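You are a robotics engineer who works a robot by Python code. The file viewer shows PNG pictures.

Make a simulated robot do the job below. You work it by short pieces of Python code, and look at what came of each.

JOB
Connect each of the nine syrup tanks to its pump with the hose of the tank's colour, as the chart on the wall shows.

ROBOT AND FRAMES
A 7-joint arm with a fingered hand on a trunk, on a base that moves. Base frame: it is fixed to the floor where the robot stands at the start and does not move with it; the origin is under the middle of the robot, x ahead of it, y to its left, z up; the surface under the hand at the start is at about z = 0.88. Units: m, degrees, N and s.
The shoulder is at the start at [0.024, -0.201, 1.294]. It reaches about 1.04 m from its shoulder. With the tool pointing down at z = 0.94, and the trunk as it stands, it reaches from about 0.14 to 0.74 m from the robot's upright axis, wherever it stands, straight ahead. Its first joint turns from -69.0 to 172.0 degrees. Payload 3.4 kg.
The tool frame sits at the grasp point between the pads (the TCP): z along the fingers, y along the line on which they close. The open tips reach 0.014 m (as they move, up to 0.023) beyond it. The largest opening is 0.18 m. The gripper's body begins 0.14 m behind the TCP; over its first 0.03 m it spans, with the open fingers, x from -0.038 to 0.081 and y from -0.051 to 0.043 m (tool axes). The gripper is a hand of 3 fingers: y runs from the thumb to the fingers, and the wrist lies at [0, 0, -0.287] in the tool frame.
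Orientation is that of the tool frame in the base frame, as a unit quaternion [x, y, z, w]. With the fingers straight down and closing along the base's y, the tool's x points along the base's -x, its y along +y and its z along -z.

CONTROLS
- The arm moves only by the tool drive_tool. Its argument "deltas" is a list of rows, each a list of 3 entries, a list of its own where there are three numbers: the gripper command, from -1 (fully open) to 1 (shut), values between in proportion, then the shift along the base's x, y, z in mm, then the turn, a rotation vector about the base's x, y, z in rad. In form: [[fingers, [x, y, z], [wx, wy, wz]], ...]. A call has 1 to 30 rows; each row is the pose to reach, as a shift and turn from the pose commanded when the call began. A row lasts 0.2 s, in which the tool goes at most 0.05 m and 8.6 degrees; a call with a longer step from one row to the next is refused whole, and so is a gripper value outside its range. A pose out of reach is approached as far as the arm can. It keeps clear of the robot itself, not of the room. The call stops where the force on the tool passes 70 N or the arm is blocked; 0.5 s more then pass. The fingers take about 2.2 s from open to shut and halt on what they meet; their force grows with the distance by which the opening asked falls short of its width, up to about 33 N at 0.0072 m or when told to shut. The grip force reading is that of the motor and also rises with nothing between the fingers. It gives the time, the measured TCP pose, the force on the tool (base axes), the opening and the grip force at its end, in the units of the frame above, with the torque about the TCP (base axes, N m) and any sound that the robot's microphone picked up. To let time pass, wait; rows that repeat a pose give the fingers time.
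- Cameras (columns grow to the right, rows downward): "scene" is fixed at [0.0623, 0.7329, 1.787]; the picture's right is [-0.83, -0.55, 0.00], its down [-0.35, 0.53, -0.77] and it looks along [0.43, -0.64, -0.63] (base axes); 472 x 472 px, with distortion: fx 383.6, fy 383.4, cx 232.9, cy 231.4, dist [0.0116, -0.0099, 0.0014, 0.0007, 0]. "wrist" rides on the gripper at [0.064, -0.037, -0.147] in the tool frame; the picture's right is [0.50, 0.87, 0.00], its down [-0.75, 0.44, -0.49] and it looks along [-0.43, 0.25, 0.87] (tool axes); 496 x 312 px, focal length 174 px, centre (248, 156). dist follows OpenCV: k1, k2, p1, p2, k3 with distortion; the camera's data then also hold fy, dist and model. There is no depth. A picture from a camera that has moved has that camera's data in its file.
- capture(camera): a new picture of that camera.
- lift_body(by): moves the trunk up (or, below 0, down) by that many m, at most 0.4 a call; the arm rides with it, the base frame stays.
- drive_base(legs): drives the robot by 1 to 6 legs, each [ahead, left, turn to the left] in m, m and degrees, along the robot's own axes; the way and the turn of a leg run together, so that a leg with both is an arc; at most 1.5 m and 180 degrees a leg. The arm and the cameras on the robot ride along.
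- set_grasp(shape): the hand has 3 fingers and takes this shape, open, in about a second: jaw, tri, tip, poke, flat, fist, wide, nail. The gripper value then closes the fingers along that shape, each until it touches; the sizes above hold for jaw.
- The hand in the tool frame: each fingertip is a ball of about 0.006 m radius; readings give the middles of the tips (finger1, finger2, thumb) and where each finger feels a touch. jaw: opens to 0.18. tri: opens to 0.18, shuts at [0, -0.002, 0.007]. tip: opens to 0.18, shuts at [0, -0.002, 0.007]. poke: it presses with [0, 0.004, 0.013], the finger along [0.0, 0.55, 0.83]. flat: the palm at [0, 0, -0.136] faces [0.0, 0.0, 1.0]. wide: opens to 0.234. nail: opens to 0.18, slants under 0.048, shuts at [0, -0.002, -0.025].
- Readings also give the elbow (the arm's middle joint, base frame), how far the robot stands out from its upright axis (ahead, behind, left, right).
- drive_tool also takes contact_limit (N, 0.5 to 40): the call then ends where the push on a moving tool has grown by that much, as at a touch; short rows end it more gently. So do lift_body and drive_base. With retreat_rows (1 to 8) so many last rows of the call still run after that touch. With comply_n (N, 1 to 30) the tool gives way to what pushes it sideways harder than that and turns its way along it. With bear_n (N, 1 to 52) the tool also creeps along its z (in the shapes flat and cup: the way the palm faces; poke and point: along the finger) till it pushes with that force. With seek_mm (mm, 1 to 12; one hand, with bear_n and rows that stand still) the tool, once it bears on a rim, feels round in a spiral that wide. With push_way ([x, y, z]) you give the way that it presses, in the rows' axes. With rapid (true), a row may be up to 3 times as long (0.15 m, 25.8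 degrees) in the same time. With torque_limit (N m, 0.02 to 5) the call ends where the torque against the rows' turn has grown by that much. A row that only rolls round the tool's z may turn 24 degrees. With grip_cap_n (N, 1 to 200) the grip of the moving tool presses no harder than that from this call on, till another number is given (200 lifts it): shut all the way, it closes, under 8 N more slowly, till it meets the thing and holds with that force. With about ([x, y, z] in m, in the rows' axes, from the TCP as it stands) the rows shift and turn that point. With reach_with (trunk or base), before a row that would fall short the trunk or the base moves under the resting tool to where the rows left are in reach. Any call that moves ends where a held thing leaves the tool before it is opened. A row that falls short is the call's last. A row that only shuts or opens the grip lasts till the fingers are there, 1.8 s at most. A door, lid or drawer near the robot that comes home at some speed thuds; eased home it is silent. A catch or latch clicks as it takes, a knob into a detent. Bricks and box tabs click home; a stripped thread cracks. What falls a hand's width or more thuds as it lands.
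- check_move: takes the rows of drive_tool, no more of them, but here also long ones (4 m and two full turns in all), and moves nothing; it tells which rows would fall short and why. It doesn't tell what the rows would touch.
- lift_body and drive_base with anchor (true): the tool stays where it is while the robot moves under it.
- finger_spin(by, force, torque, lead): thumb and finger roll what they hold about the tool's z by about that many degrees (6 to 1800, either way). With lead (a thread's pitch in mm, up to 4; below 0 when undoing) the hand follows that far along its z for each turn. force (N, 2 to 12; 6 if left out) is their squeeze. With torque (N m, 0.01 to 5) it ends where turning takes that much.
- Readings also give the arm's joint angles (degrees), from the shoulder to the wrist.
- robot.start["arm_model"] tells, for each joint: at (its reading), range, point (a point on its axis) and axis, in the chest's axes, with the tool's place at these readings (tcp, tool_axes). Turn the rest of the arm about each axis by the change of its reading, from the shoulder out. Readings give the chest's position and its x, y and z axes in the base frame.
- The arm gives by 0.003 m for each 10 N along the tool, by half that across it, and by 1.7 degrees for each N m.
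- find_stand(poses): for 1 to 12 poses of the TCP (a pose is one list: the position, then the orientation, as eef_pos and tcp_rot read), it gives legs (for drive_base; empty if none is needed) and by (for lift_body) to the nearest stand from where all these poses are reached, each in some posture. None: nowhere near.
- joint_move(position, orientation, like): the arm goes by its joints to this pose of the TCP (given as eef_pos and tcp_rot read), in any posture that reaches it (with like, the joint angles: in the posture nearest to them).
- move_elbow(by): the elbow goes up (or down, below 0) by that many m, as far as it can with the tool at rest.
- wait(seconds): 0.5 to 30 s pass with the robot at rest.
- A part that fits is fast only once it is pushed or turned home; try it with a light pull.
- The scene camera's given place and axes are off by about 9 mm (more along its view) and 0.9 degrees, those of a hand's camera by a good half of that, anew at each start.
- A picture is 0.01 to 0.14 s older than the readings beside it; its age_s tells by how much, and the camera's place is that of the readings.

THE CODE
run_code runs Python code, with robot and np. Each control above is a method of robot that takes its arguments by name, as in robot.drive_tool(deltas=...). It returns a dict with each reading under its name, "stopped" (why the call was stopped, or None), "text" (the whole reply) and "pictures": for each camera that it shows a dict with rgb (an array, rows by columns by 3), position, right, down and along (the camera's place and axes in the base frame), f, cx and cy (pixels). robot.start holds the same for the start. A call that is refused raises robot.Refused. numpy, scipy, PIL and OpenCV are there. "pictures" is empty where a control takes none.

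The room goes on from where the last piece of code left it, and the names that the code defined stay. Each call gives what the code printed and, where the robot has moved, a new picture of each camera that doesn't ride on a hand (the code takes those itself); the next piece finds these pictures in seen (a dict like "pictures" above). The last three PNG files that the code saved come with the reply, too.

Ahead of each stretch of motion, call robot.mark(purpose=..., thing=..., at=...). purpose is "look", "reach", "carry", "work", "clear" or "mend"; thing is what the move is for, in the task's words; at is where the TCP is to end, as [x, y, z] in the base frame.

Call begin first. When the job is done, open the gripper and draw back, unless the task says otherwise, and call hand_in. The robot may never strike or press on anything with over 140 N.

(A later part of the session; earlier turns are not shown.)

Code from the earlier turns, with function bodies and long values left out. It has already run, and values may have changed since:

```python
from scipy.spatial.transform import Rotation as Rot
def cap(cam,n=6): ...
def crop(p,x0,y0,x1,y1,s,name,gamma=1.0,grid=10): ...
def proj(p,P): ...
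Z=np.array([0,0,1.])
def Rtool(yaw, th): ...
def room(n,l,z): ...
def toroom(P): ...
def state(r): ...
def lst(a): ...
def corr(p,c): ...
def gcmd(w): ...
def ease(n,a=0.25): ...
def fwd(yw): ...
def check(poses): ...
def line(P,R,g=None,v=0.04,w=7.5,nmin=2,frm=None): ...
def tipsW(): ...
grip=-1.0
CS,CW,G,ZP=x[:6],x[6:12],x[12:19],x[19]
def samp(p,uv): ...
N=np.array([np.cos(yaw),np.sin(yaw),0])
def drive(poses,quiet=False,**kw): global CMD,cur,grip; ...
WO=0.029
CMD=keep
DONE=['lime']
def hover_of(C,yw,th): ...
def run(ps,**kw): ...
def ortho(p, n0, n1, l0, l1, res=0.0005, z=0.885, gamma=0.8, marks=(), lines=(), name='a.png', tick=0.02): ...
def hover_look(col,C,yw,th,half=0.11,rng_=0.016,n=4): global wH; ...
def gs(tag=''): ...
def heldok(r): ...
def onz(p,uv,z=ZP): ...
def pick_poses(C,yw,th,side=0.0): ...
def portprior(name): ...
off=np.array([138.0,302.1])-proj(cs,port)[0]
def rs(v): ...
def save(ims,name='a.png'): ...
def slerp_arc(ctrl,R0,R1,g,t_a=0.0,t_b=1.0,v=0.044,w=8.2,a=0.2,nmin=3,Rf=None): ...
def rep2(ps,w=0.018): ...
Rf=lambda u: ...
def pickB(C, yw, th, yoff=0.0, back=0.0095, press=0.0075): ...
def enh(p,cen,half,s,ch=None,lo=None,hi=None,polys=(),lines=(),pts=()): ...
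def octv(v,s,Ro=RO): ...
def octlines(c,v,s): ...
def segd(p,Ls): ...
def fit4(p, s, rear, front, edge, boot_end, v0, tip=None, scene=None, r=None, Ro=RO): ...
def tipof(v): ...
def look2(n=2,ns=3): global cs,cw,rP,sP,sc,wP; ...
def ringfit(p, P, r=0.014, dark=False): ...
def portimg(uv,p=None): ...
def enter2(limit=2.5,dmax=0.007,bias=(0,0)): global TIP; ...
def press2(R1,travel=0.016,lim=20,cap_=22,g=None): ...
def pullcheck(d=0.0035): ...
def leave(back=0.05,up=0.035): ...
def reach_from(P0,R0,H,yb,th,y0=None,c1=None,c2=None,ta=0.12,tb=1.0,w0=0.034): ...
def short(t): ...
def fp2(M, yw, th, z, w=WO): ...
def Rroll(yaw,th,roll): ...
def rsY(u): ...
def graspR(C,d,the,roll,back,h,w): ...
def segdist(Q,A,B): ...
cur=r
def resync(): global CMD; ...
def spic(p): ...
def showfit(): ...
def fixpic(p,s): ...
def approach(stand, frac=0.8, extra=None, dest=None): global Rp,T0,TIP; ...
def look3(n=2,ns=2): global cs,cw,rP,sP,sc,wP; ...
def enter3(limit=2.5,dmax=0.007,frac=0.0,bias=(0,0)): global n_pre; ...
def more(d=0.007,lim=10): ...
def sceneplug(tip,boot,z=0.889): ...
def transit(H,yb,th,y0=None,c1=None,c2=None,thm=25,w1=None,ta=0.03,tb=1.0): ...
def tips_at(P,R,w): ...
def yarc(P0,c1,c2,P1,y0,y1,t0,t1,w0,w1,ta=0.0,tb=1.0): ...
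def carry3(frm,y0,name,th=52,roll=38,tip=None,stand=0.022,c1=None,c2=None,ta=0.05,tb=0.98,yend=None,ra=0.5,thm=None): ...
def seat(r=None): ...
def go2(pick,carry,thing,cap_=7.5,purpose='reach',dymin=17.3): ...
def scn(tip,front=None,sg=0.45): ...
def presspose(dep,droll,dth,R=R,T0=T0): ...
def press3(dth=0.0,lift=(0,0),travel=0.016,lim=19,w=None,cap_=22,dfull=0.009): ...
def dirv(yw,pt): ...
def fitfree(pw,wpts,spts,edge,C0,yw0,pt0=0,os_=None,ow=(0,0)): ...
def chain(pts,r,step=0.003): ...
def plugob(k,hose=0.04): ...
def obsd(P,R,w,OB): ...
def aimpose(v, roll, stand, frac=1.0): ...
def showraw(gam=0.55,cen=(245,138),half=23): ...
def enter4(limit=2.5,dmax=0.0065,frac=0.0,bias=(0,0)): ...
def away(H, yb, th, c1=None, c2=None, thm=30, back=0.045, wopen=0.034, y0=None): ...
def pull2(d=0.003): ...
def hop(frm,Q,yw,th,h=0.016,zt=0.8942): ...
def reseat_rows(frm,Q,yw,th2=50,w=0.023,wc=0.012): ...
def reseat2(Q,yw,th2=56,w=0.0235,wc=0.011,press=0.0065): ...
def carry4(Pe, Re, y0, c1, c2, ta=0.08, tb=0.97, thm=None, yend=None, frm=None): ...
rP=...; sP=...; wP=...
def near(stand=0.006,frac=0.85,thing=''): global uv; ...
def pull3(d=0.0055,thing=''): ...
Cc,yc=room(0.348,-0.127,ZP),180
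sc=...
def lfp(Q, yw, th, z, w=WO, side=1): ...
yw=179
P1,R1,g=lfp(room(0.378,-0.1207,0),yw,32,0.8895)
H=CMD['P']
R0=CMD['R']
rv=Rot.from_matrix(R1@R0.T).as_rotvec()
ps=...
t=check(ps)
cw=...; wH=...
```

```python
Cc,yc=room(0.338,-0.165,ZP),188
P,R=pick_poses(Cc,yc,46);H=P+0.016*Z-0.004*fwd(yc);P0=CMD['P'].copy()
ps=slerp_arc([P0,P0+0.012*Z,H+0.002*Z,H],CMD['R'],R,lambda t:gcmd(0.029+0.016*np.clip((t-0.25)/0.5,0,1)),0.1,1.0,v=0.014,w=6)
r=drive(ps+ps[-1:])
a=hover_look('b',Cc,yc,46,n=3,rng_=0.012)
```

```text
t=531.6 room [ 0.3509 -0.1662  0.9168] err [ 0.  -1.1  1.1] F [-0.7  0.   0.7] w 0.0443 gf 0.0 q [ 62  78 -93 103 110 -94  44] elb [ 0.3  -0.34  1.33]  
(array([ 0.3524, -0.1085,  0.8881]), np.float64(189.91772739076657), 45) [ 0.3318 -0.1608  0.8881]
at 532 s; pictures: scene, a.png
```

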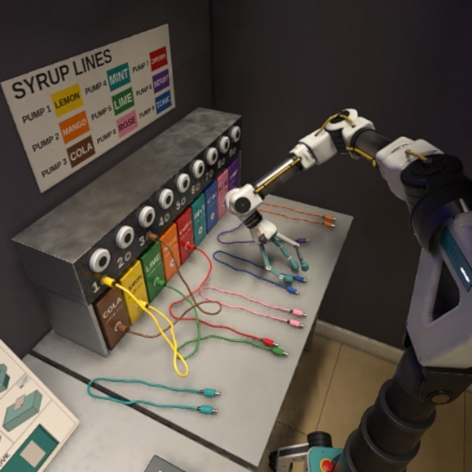

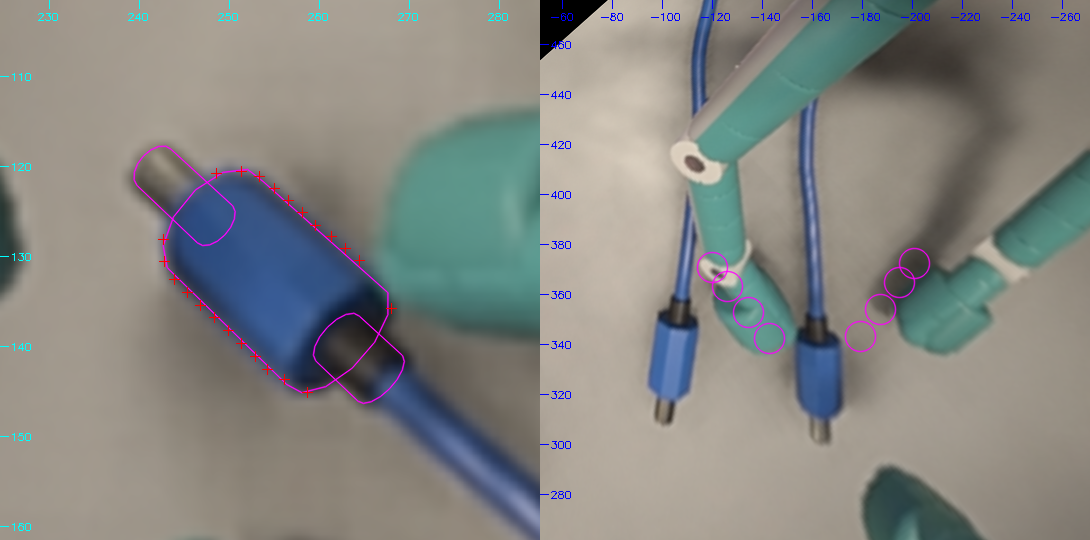

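```python
def hoseline(p,ns,l0,z=0.8835,half=0.012,show=True):
    c=corr(p,CW if 'dist' not in p else CS);out=[]
    for n_,lg in zip(ns,np.broadcast_to(l0,len(ns))):
        ls=lg+np.arange(-half,half,0.0003);uv=proj(c,np.array([room(n_,l,z) for l in ls]));v_=samp(p,uv)
        ch=v_/v_.sum(1,keepdims=True);bg=np.median(np.vstack([ch[:6],ch[-6:]]),0);w_=np.linalg.norm(ch-bg,axis=1);m=w_>0.5*w_.max()
        out.append((n_,(ls[m].min()+ls[m].max())/2,np.ptp(ls[m]),w_.max()))
    out=np.array(out)
    if show: print(out.round(4))
    return out
hl=hoseline(wH,np.arange(0.365,0.47,0.01),-0.112)
ortho(wH,0.29,0.49,-0.22,-0.06,res=0.00025,z=0.8835,tick=0.01);
sc=cap('scene',4);cs=corr(sc,CS)
Cc,yc=a[0],a[1];app,clo=pickB(Cc,yc,46,yoff=0)
frm=dict(P=clo[-1][0],R=clo[-1][1],g=clo[-1][2]);Qs=room(0.400,-0.1125,0);ys=182
hp=hop(frm,Qs,ys,51);rs_=reseat2(Qs+0.001*N,ys);rep2(app+clo+hp+rs_)
```

```text
[[ 0.365  -0.1083  0.0051  0.2446]
 [ 0.375  -0.1094  0.0051  0.1701]
 [ 0.385  -0.1104  0.0045  0.1725]
 [ 0.395  -0.112   0.024   0.1244]
 [ 0.405  -0.1234  0.0012  0.1109]
 [ 0.415  -0.112   0.024   0.1177]
 [ 0.425  -0.112   0.024   0.0888]
 [ 0.435  -0.1132  0.0024  0.2575]
 [ 0.445  -0.1142  0.0051  0.2729]
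 [ 0.455  -0.1144  0.0048  0.2909]
 [ 0.465  -0.1158  0.0051  0.2997]]
rows 22 clear face/head/table/wall [ 0.011  0.047 -0.005  0.428] | every row is in reach
at 532 s; pictures: scene, a.png
```

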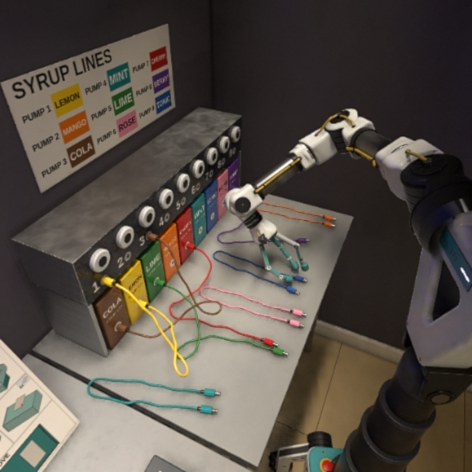

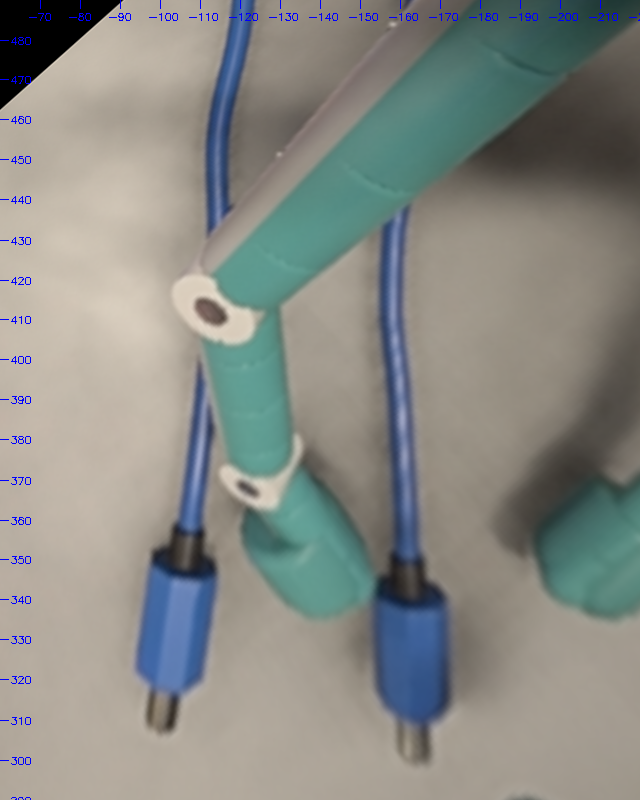

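```python
def pickseat(C,yw,Qs,ys,thing,th=46,yoff=0,h=0.016,look=True):
    app,clo=pickB(C,yw,th,yoff=yoff);frm=dict(P=clo[-1][0],R=clo[-1][1],g=clo[-1][2])
    hp=hop(frm,Qs,ys+yoff,51,h=h,zt=0.8925);rs_=reseat2(Qs-0.001*fwd(ys),ys+yoff)
    t=check(app+clo+hp+rs_)
    if 'every row' not in t: print(short(t));return False
    robot.mark(purpose='reach',thing=thing,at=lst(clo[-1][0]))
    r=drive(app+clo,grip_cap_n=7.5);gs('closed');sz=seat();print('contact z',sz)
    if r['stopped'] or not heldok(r) or r['grip_force']<4 or sz[:2].mean()>1.2: print('NOT WELL HELD');seatpic();return False
    robot.mark(purpose='carry',thing=thing+', rested on a hose to deepen the grip',at=lst(rs_[-1][0]))
    r=drive(hp+rs_);gs('reseated');print('contact z',seat());seatpic();return r['stopped'] is None
def seatpic(n=2):
    global wP,sP,rP,cw
    wP,sP=fixpic(cap('wrist',n),state(cur));rP=cur;cw=corr(wP,CW);q=dict(wP);q['rgb']=255*(wP['rgb']/255)**0.6
    save([enh(q,(245,138),23,19),crop(wP,130,30,420,312,3,None,0.8,grid=0)],'a.png')
ok=pickseat(Cc,yc,room(0.400,-0.1114,0),182.5,'blue (tonic) hose plug')
```

```text
t=534.4 room [ 0.3409 -0.1619  0.8943] err [ 0.6 -1.2  2.1] F [ 0.4 -0.1  4.5] w 0.0215 gf 7.1 q [ 60  76 -94 103 108 -92  43] elb [ 0.31 -0.33  1.31]  
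      touch [[0.0076, 0.0035, 0.0059], [-0.0073, 0.0036, 0.0065], [0.0001, -0.0109, 0.0086]] tips [[0.0118, 0.0037, 0.0057], [-0.0121, 0.0049, 0.0061], [0.0003, -0.0149, 0.006]]
   closed F y 4.3 halfx 11.9  T y -14.9  dy 19.2 dz 0.1 gf 7.1 touch [True, True, True]  W [0.8877 0.8865 0.9009]
contact z [-0.3 -0.8  8.2]
t=537.2 room [ 0.4048 -0.1114  0.8966] err [3.1 0.2 4.3] F [ 2.9 -1.5  9.5] w 0.0188 gf 7.5 q [  61   61  -92   78  120 -102   41] elb [ 0.37 -0.26  1.28]  
      touch [[0.0068, -0.0018, 0.007], [-0.0135, 0.0062, 0.0074], [-0.0018, -0.0096, 0.0079]] tips [[0.0076, -0.0045, 0.0033], [-0.0152, 0.0063, 0.0071], [0.0003, -0.0149, 0.006]]
   reseated F y 0.9 halfx 11.4  T y -14.9  dy 15.8 dz 0.8 gf 7.5 touch [True, True, True]  W [0.8985 0.8874 0.9057]
contact z [ 6.2 -0.7 12.2]
at 537 s; pictures: scene, a.png
```

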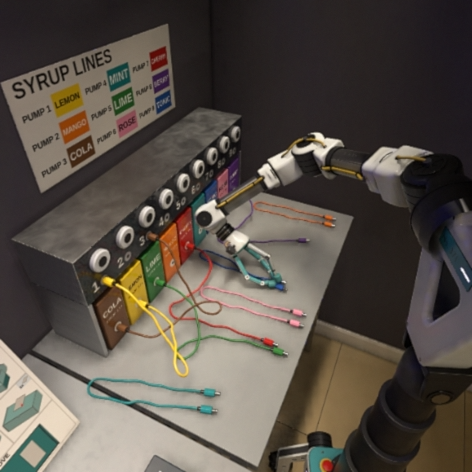

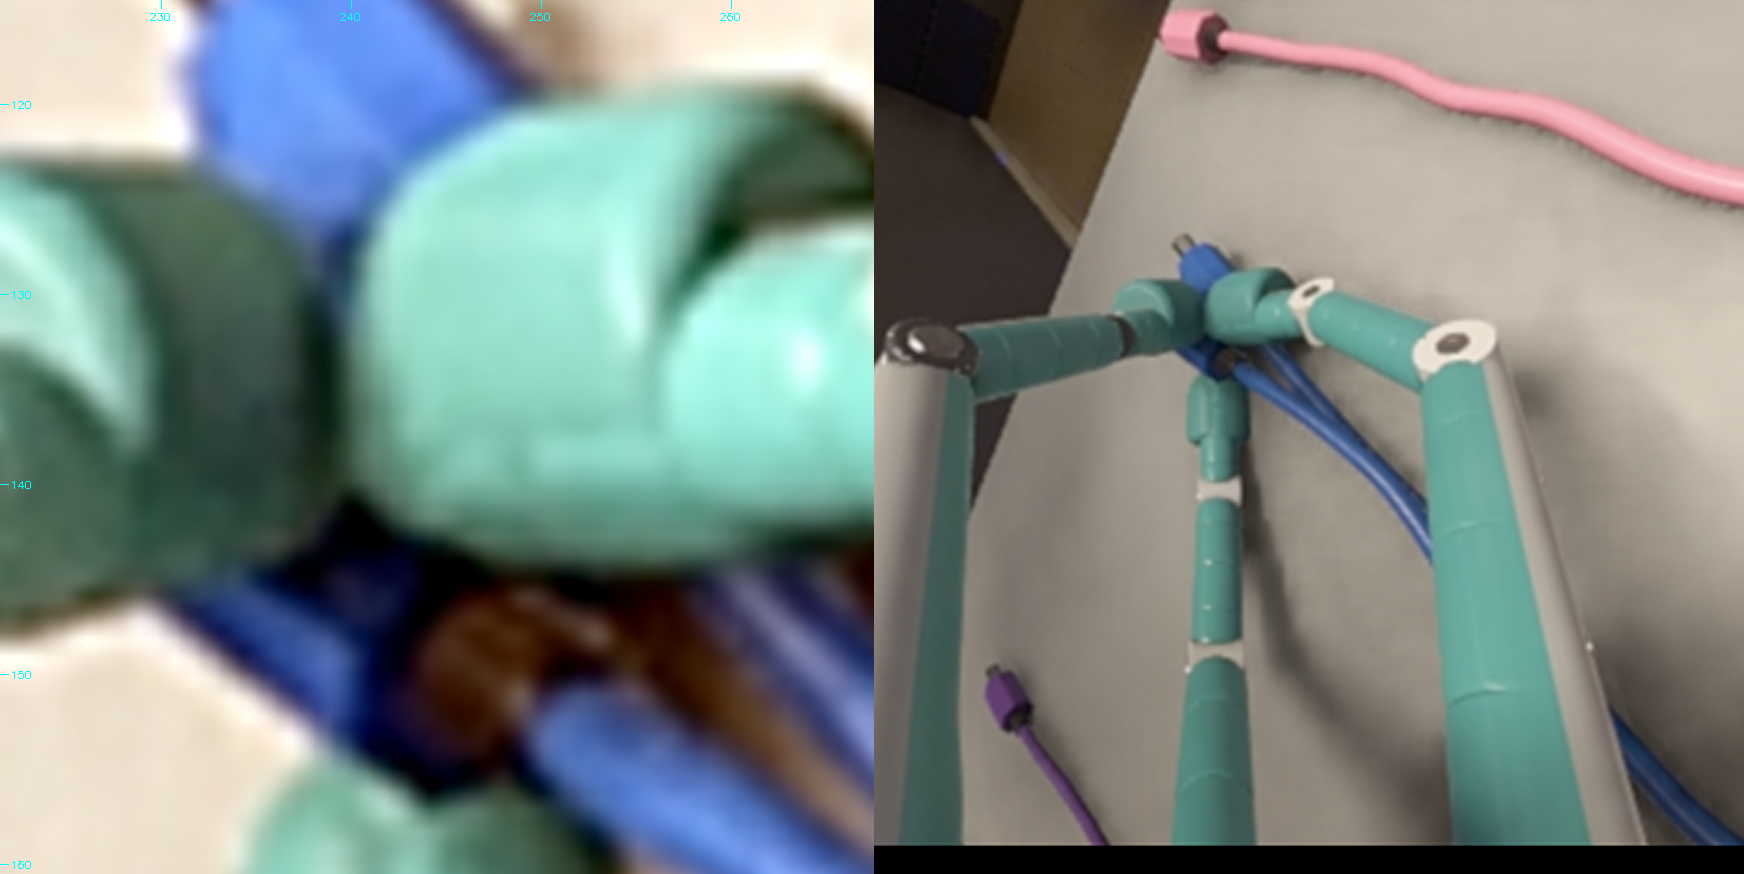

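```python
print('tips',toroom(tipsW()).round(4),'touch',toroom(np.array(cur['touch'])@sP['R'].T+sP['P']).round(4))
sc=cap('scene',4);cs=corr(sc,CS)
save([ortho(wP,0.31,0.49,-0.18,-0.05,res=0.0002,z=0.889,name=None,tick=0.01,gamma=0.6),enh(sc,(274,282),22,20)],'a.png')
for uv in[(232,110.7),(240,118),(250.8,152.7),(245.5,149),(262,147.5),(270,157)]: print(uv,toroom(onz(wP,uv,0.888)).round(4),toroom(onz(wP,uv,0.892)).round(4))
```

```text
tips [[ 0.4004 -0.1033  0.8985]
 [ 0.4008 -0.1262  0.8874]
 [ 0.3916 -0.1097  0.9057]] touch [[ 0.3986 -0.1034  0.8939]
 [ 0.4006 -0.124   0.887 ]
 [ 0.3927 -0.1115  0.8999]]
(232, 110.7) [ 0.3464 -0.0973  0.888 ] [ 0.3519 -0.096   0.892 ]
(240, 118) [ 0.3657 -0.0974  0.888 ] [ 0.3706 -0.0961  0.892 ]
(250.8, 152.7) [ 0.4057 -0.1169  0.888 ] [ 0.4093 -0.115   0.892 ]
(245.5, 149) [ 0.3966 -0.1185  0.888 ] [ 0.4005 -0.1165  0.892 ]
(262, 147.5) [ 0.4148 -0.1045  0.888 ] [ 0.4181 -0.103   0.892 ]
(270, 157) [ 0.4286 -0.1058  0.888 ] [ 0.4314 -0.1042  0.892 ]
at 537 s; pictures: a.png
```

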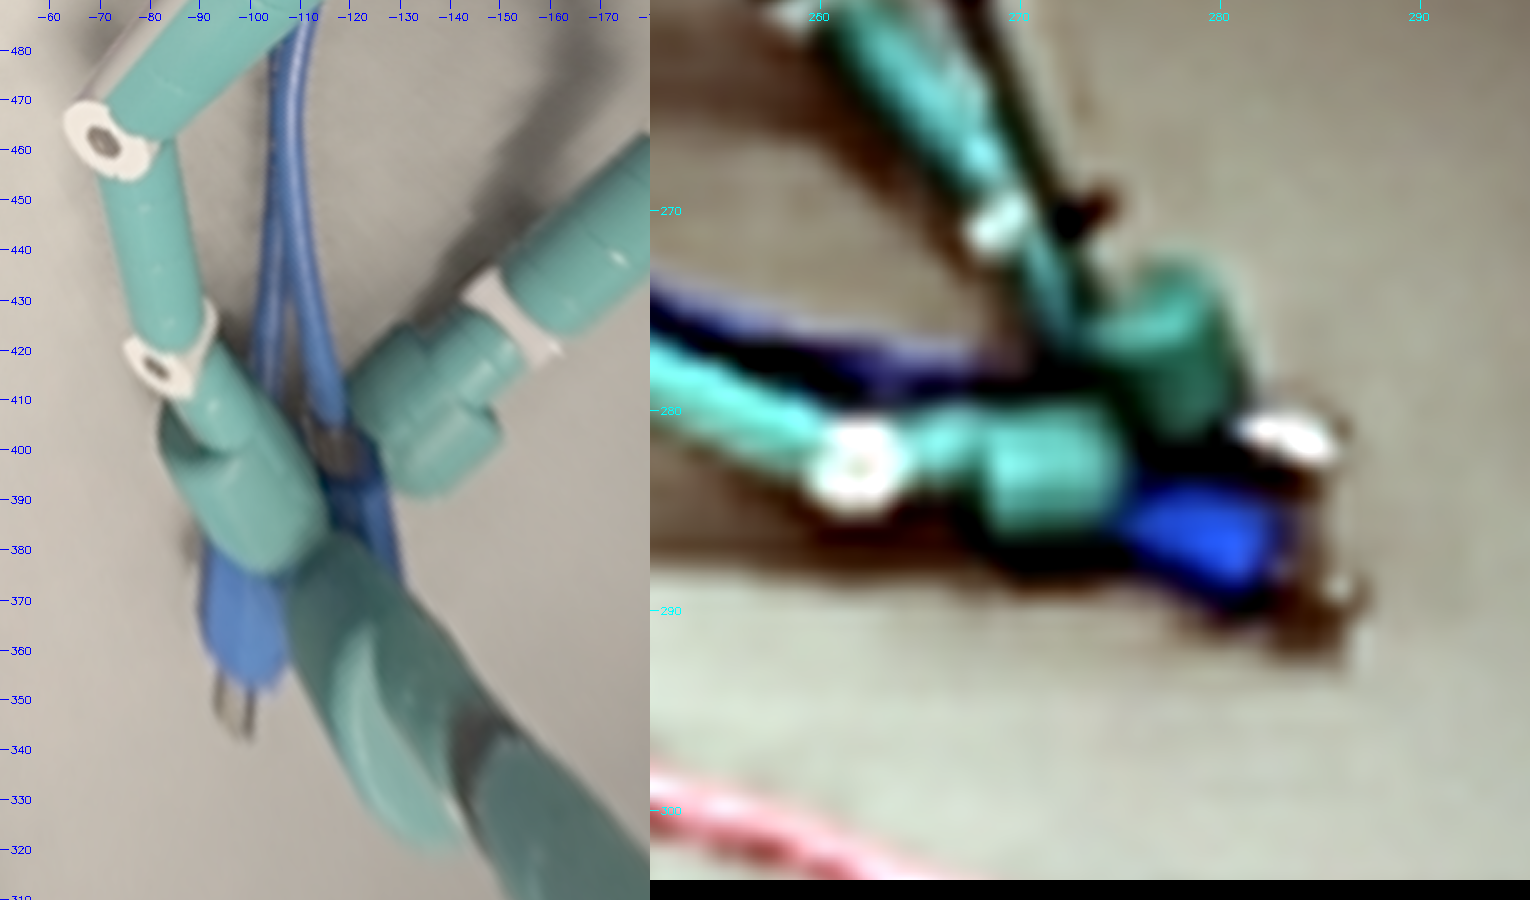

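```python
P0=CMD['P'].copy();R0=CMD['R'];R1=Rtool(192,52)
E=P0+room(-0.006,-0.05,0.011)
robot.mark(purpose='mend',thing='blue (tonic) hose plug, off its mate',at=lst(E))
ps=slerp_arc([P0,P0+0.022*Z,E+room(0,0.015,0.008),E],R0,R1,grip,0.3,1.0,v=0.014,w=5,nmin=6)
r=drive(ps);gs('moved');print(seat());seatpic()
```

```text
t=539.0 room [ 0.3967 -0.1614  0.904 ] err [1.  0.2 0.7] F [ 0.9  0.1 -0.3] w 0.018 gf 8.0 q [  62   66  -93   86  112 -103   36] elb [ 0.35 -0.29  1.3 ]  
      touch [[0.0031, 0.001, 0.0043], [-0.0128, 0.0063, 0.0078], [-0.002, -0.0071, 0.0071]] tips [[0.0073, -0.0007, 0.0044], [-0.0161, 0.0084, 0.0073], [0.0005, -0.0109, 0.0046]]
   moved F y 3.9 halfx 11.7  T y -10.9  dy 14.8 dz -1.2 gf 8.0 touch [True, True, True]  W [0.9019 0.8929 0.9098]
[12.6  6.2 17.3]
at 539 s; pictures: scene, a.png
```

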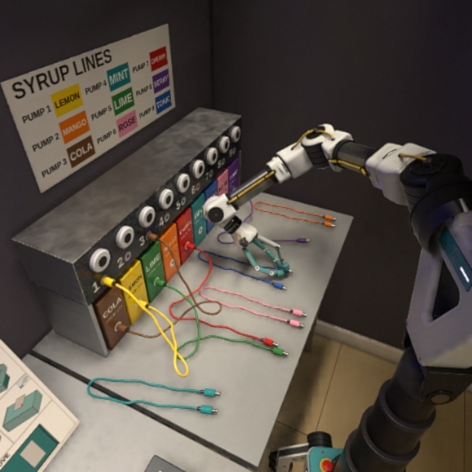

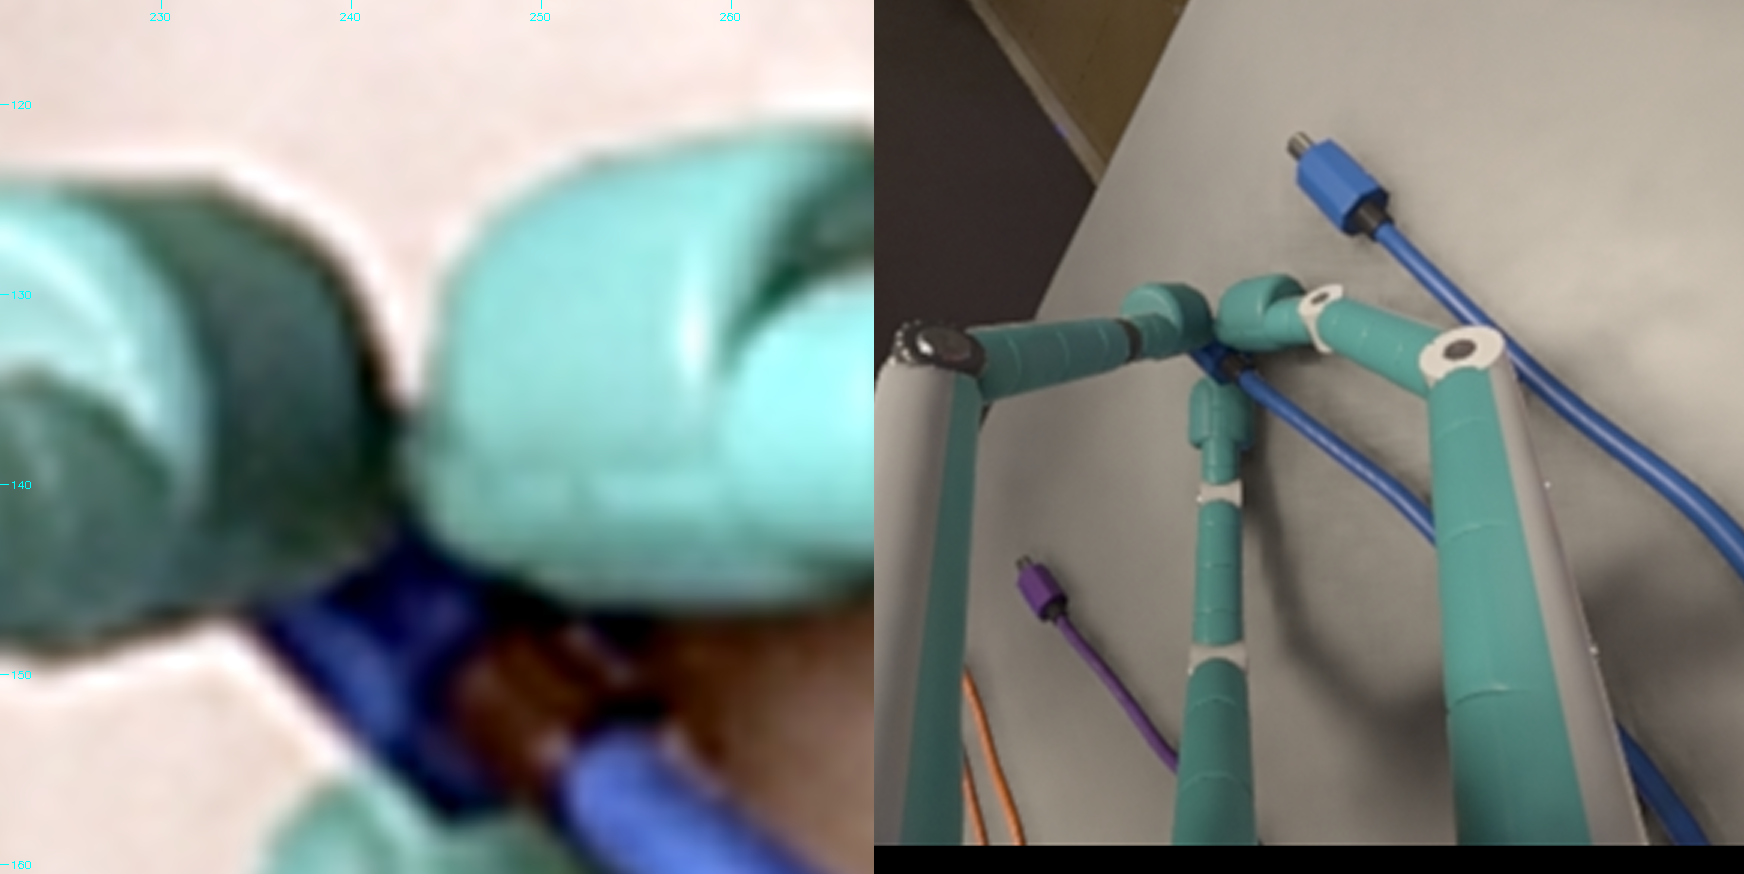

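```python
P0=CMD['P'].copy();R0=CMD['R'];P1=P0+room(-0.008,-0.01,-0.0065)
Cc,yc=room(0.378,-0.177,ZP),200
P,R=pick_poses(Cc,yc,47);H=P+0.012*Z-0.003*fwd(yc);g=gcmd(0.044)
ps=[(P0+(P1-P0)*0.5,R0,grip),(P1,R0,grip),(P1,R0,gcmd(0.032))]+line(H,R,g,v=0.012,w=5,frm=dict(P=P1,R=R0))
r=drive(ps+ps[-1:])
a=hover_look('b',Cc,yc,47,n=3,rng_=0.012)
```

```text
t=541.5 room [ 0.3894 -0.1742  0.9129] err [-0.4  0.5  1.1] F [ 0.3 -0.2  0.3] w 0.0444 gf 0.1 q [  63   70  -93   97  105 -101   36] elb [ 0.33 -0.3   1.31]  
(array([ 0.3997, -0.1157,  0.8881]), np.float64(198.60983608310792), 52) [ 0.3775 -0.1751  0.8881]
at 542 s; pictures: scene, a.png
```

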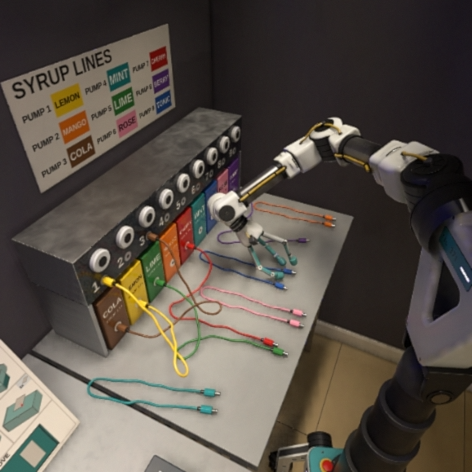

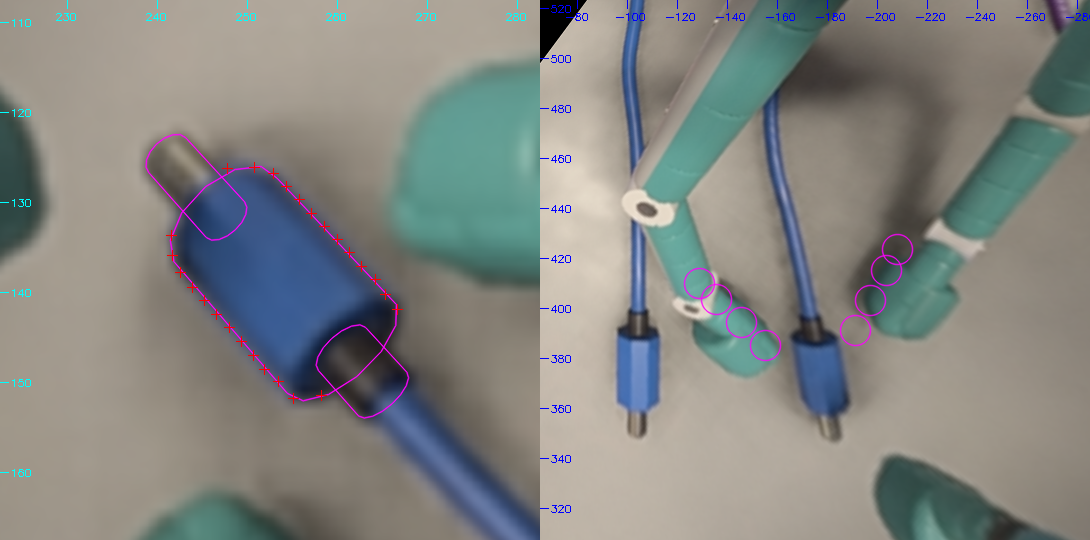

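```python
Cc,yc=a[0],a[1];port=portprior('tonic')
app,clo=pickB(Cc,yc,48,yoff=5,back=0.009);frm=dict(P=clo[-1][0],R=clo[-1][1],g=clo[-1][2])
v=np.array([0,-0.0005,0.0125,50,2,-67.]);Pe,Re=aimpose(v,0,0.02)
car=carry4(Pe,Re,yc+5,room(0.0,-0.05,0.14),room(-0.13,-0.01,0.05),frm=frm)
rep2(app+clo+car);t=check([clo[-1]]+car);print(len(car),short(t))
if 'every row' in t:
    ok=go2(app+clo,car,'blue (tonic) hose plug to the tonic tank')
    if ok: look3(2,2);uv=ringfit(wP,port,0.014);o_=off.copy();showraw()
    else: seatpic()
```

```text
rows 38 clear face/head/table/wall [ 0.033  0.047 -0.005  0.287] | every row is in reach
27 every row is in reach
t=544.4 room [ 0.3878 -0.1736  0.8942] err [2.  0.1 1.9] F [0.2 0.8 4.8] w 0.0215 gf 7.7 q [  61   68  -94   95  103 -101   33] elb [ 0.34 -0.29  1.3 ]  
      touch [[0.0075, 0.0044, 0.0055], [-0.0079, 0.0043, 0.0048], [0.0008, -0.0101, 0.0079]] tips [[0.0125, 0.0038, 0.007], [-0.0129, 0.0038, 0.0062], [0.0001, -0.0143, 0.0065]]
   closed F y 3.8 halfx 12.7  T y -14.3  dy 18.1 dz -0.1 gf 7.7 touch [True, True, True]  W [0.8867 0.8872 0.9006]
contact z [-0.7 -0.2  8.5]
SEAT DOUBTFUL
at 544 s; pictures: scene, a.png
```

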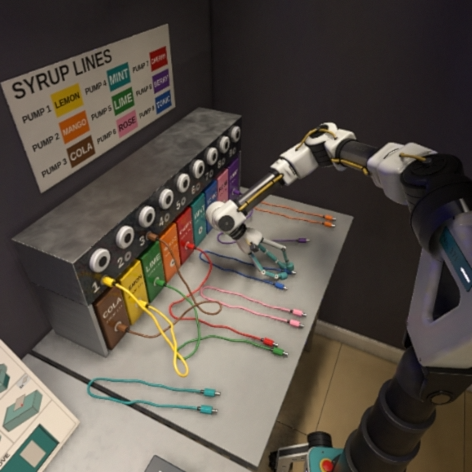

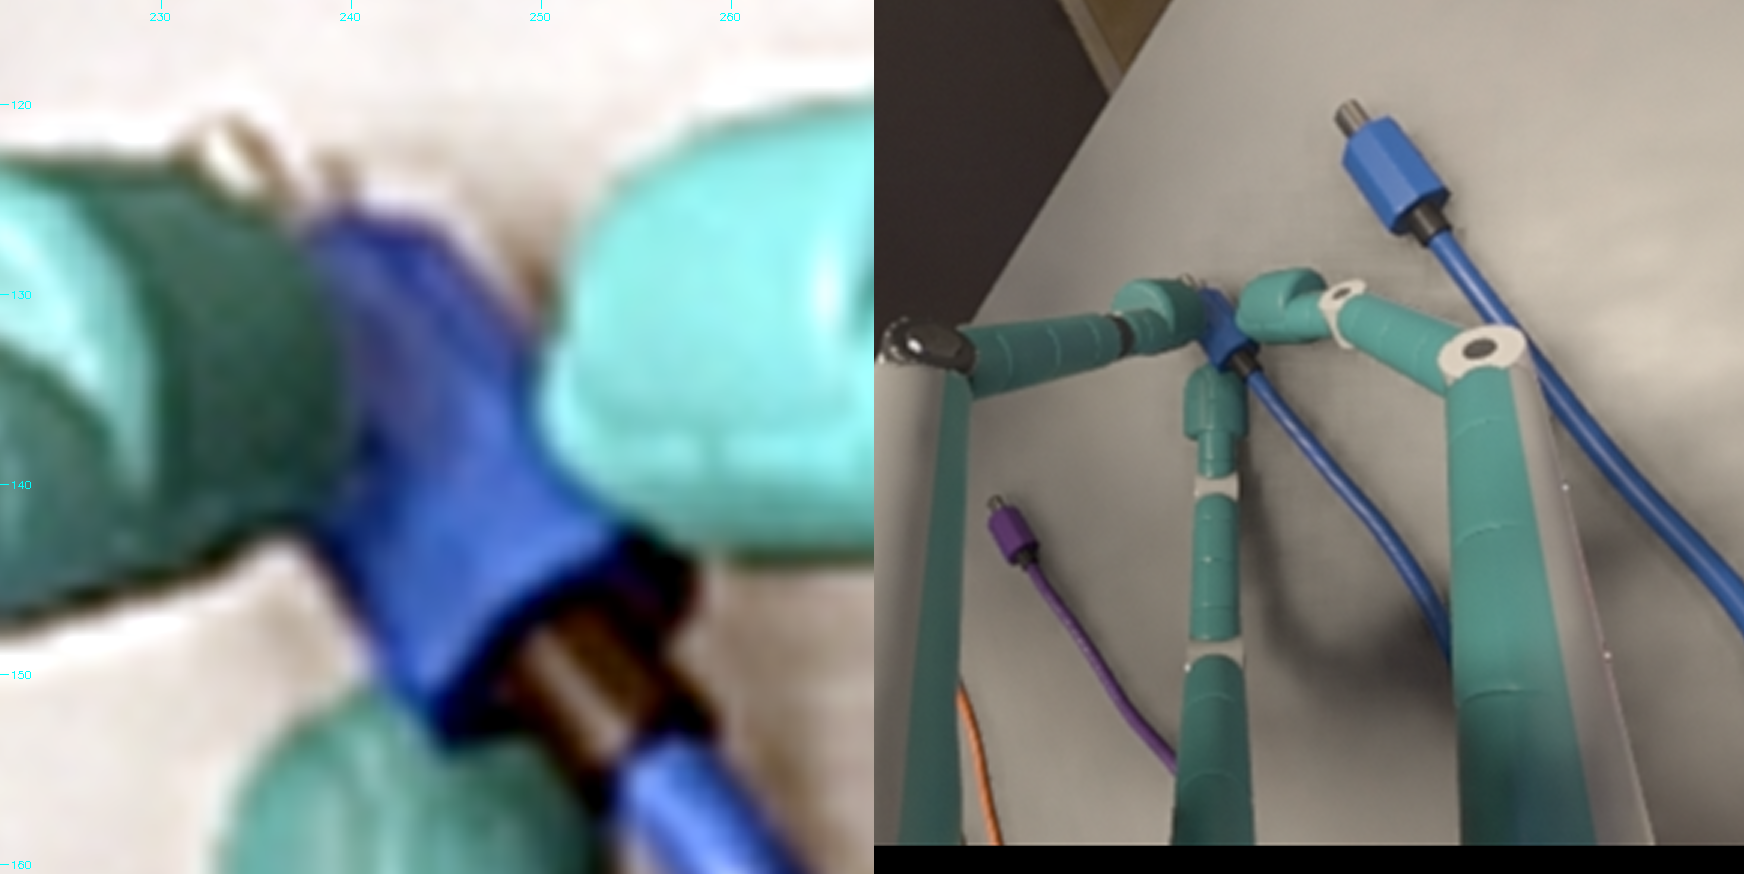

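```python
robot.mark(purpose='carry',thing='blue (tonic) hose plug to the tonic tank',at=lst(car[-1][0]))
r=run(car);gs('carried');look3(2,2);uv=ringfit(wP,port,0.014);o_=off.copy();showraw()
```

```text
t=551.0 room [ 0.6483 -0.2753  0.9476] err [ 0.1 -0.6 -0.4] F [-0.7 -0.6 -0.8] w 0.0208 gf 7.3 q [  70   99 -122  102  -30  -22  -52] elb [ 0.18 -0.4   1.37]  
      touch [[0.0078, 0.0064, 0.0064], [-0.009, 0.0059, 0.0052], [-0.0005, -0.0075, 0.008]] tips [[0.0118, 0.0058, 0.0059], [-0.0135, 0.0065, 0.0057], [0.0, -0.0118, 0.0042]]
   carried F y 6.2 halfx 12.6  T y -11.8  dy 17.9 dz -1.6 gf 7.3 touch [True, True, True]  W [0.9394 0.9389 0.954 ]
ring px [225.44 113.77] shift [-0.48 -0.59] n 19 rms 0.06
wrist x0,y0 222 115 s19 | scene x0,y0 203 204 s36 offset 874
at 552 s; pictures: scene, p.png, a.png, b.png
```

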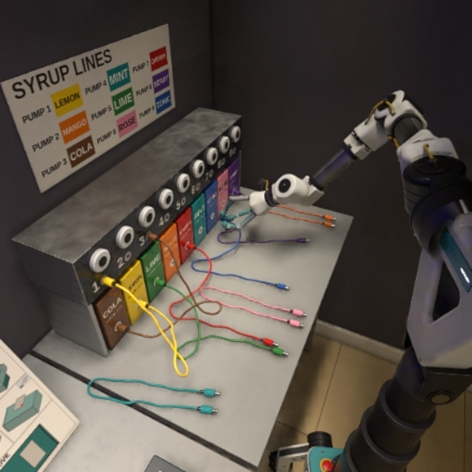

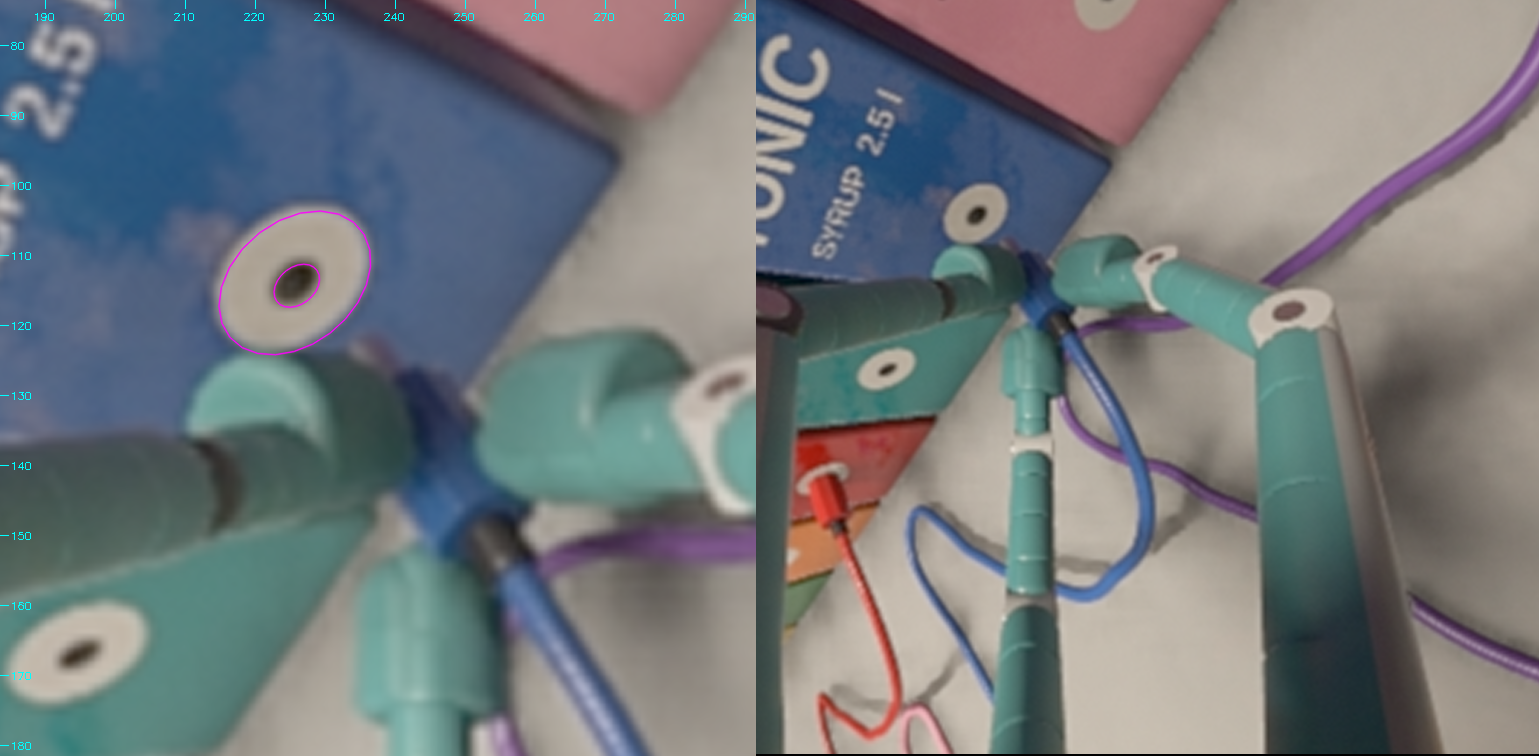

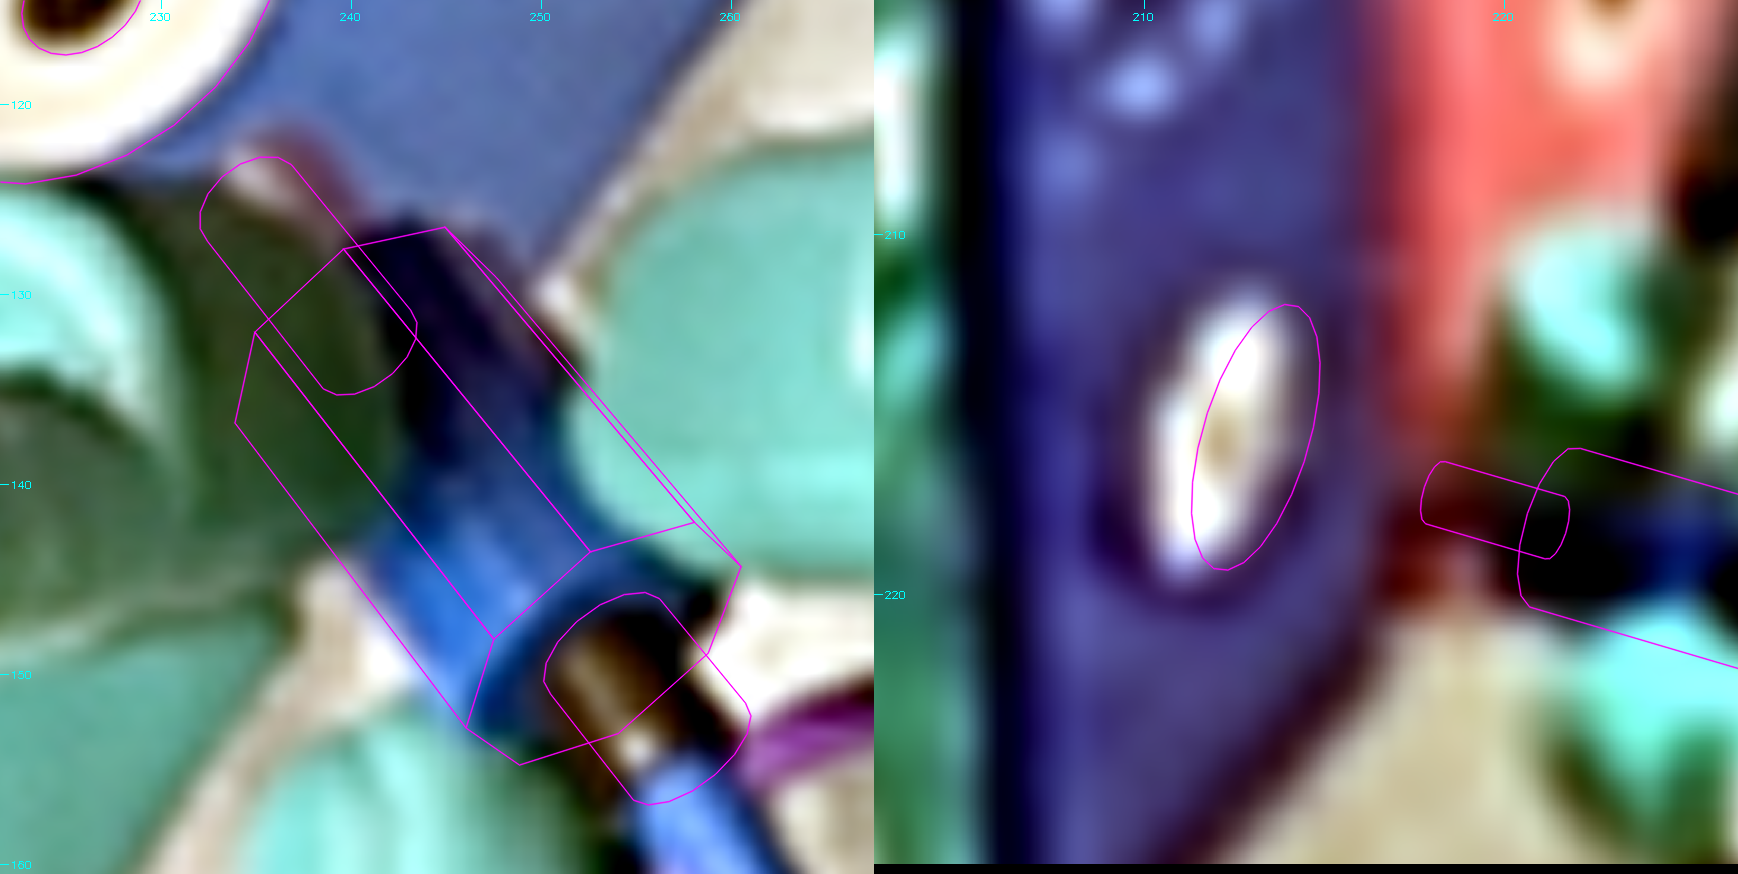

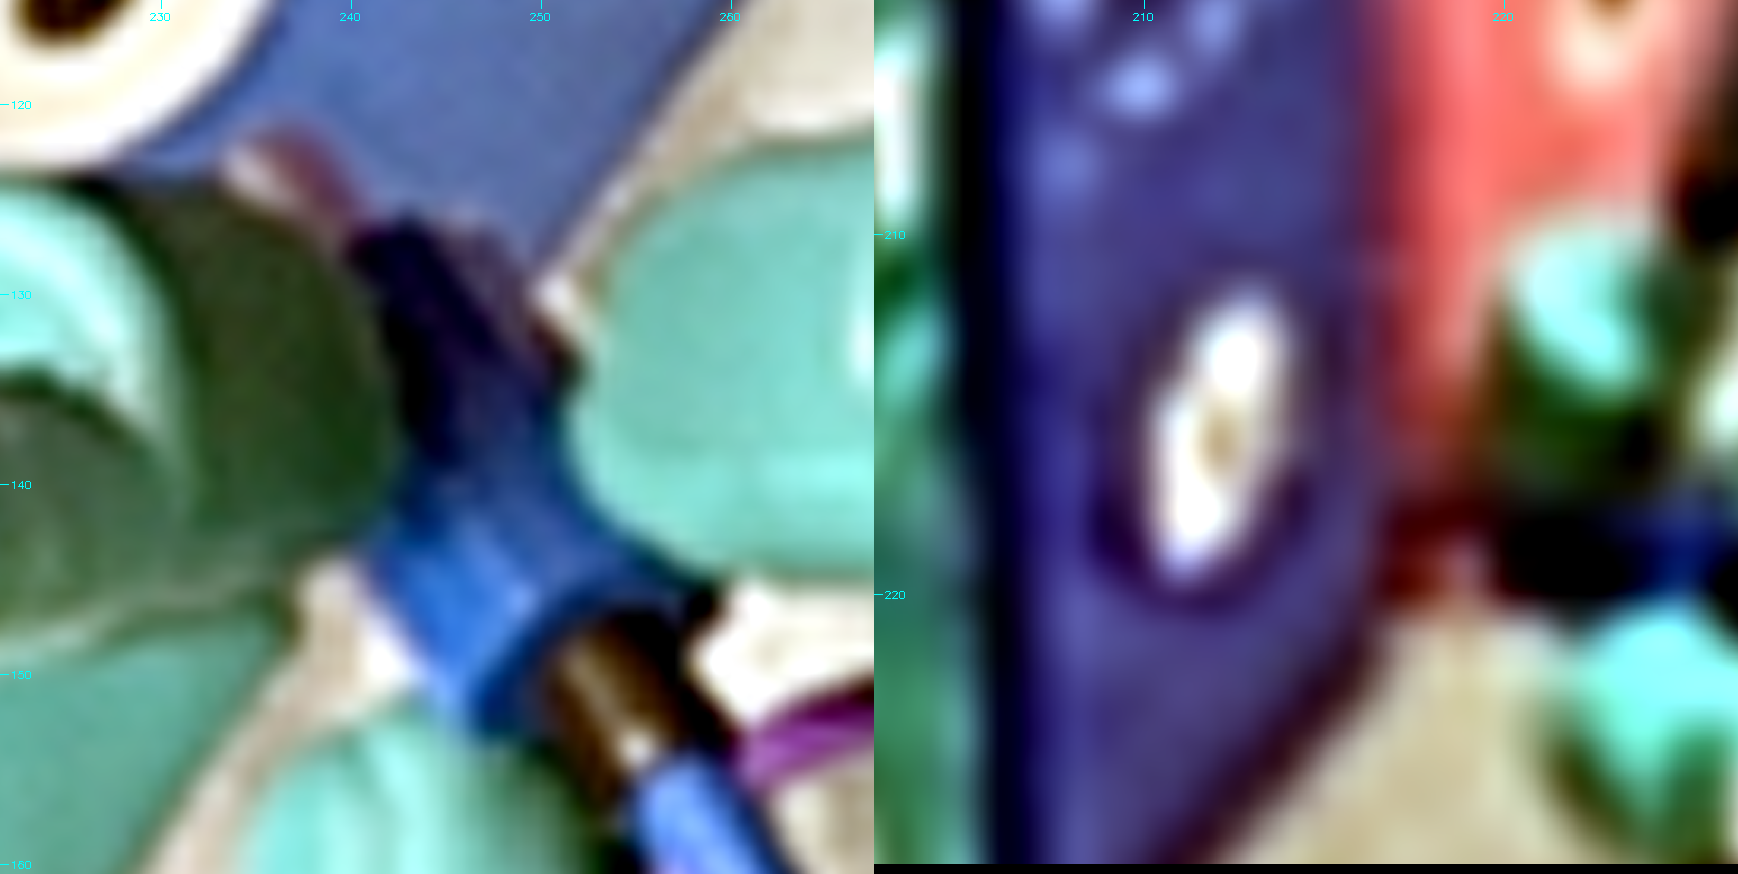

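```python
p0=port.copy();port=portimg(uv);print(toroom(port-p0)*1e3);RS=np.array([212.05,215.7]);o_=RS-proj(cs,port)[0]
v=fit4(wP,sP,{0:(246.2,153.0)},{3:(243.4,126.0),4:(247.2,126.6)},[(240.5,144.8),(243.3,149.2),(249.5,130.3),(251.8,133.5),(259.4,146)],(257.2,155.0),[0,0,0.012,50,5],tip=(235.4,123.9),scene=scn((217.3,217.8),(220.3,218.7),0.7))
if abs(v[3]-50)<10 and abs(v[4])<14: near(thing='blue plug into the tonic tank port')
else: showfit()
```

```text
[ 0.     -0.5503  1.0858]
v [ -0.0002  -0.0006   0.014   50.2369   5.1601 -84.6415] sd [0.4 0.3 1.1 1.3 0.9 2.8] 
res [-0.2  1.4 -0.6 -0.4  0.4  0.8 -0.8 -0.5 -0.8 -1.  -0.3 -0.5 -1.  -0.3 -0.2 -0.7 -0.4 -0.4 -0.2 -0.9  1.6  0.2 -0.3]
along [ -9.3 -12.1  -0.4] above [ 0.3 -0.1 14.9] side [ 11.7 -13.5  -1. ] tip px [235.3 123.8] dir [ 0.999 -0.051 -0.004] tip rel [-19.3  -0.6  -2.3]
t=552.9 room [ 0.6632 -0.2761  0.95  ] err [ 1.8 -0.4 -0.3] F [-0.4  0.3 -0.3] w 0.0209 gf 7.6 q [  73   98 -122   98  -35  -17  -48] elb [ 0.19 -0.4   1.37]  
      touch [[0.0083, 0.006, 0.006], [-0.0102, 0.0059, 0.0048], [-0.0003, -0.0071, 0.0093]] tips [[0.0118, 0.0058, 0.0059], [-0.0135, 0.0065, 0.0057], [0.0, -0.0118, 0.0042]]
   near F y 6.2 halfx 12.6  T y -11.8  dy 17.9 dz -1.6 gf 7.6 touch [True, True, True]  W [0.9418 0.9414 0.9564]
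ring px [233.43 121.28] shift [-0.01 -0.23] n 9 rms 0.29
wrist x0,y0 222 115 s19 | scene x0,y0 203 204 s36 offset 874
at 553 s; pictures: scene, p.png, a.png, b.png
```

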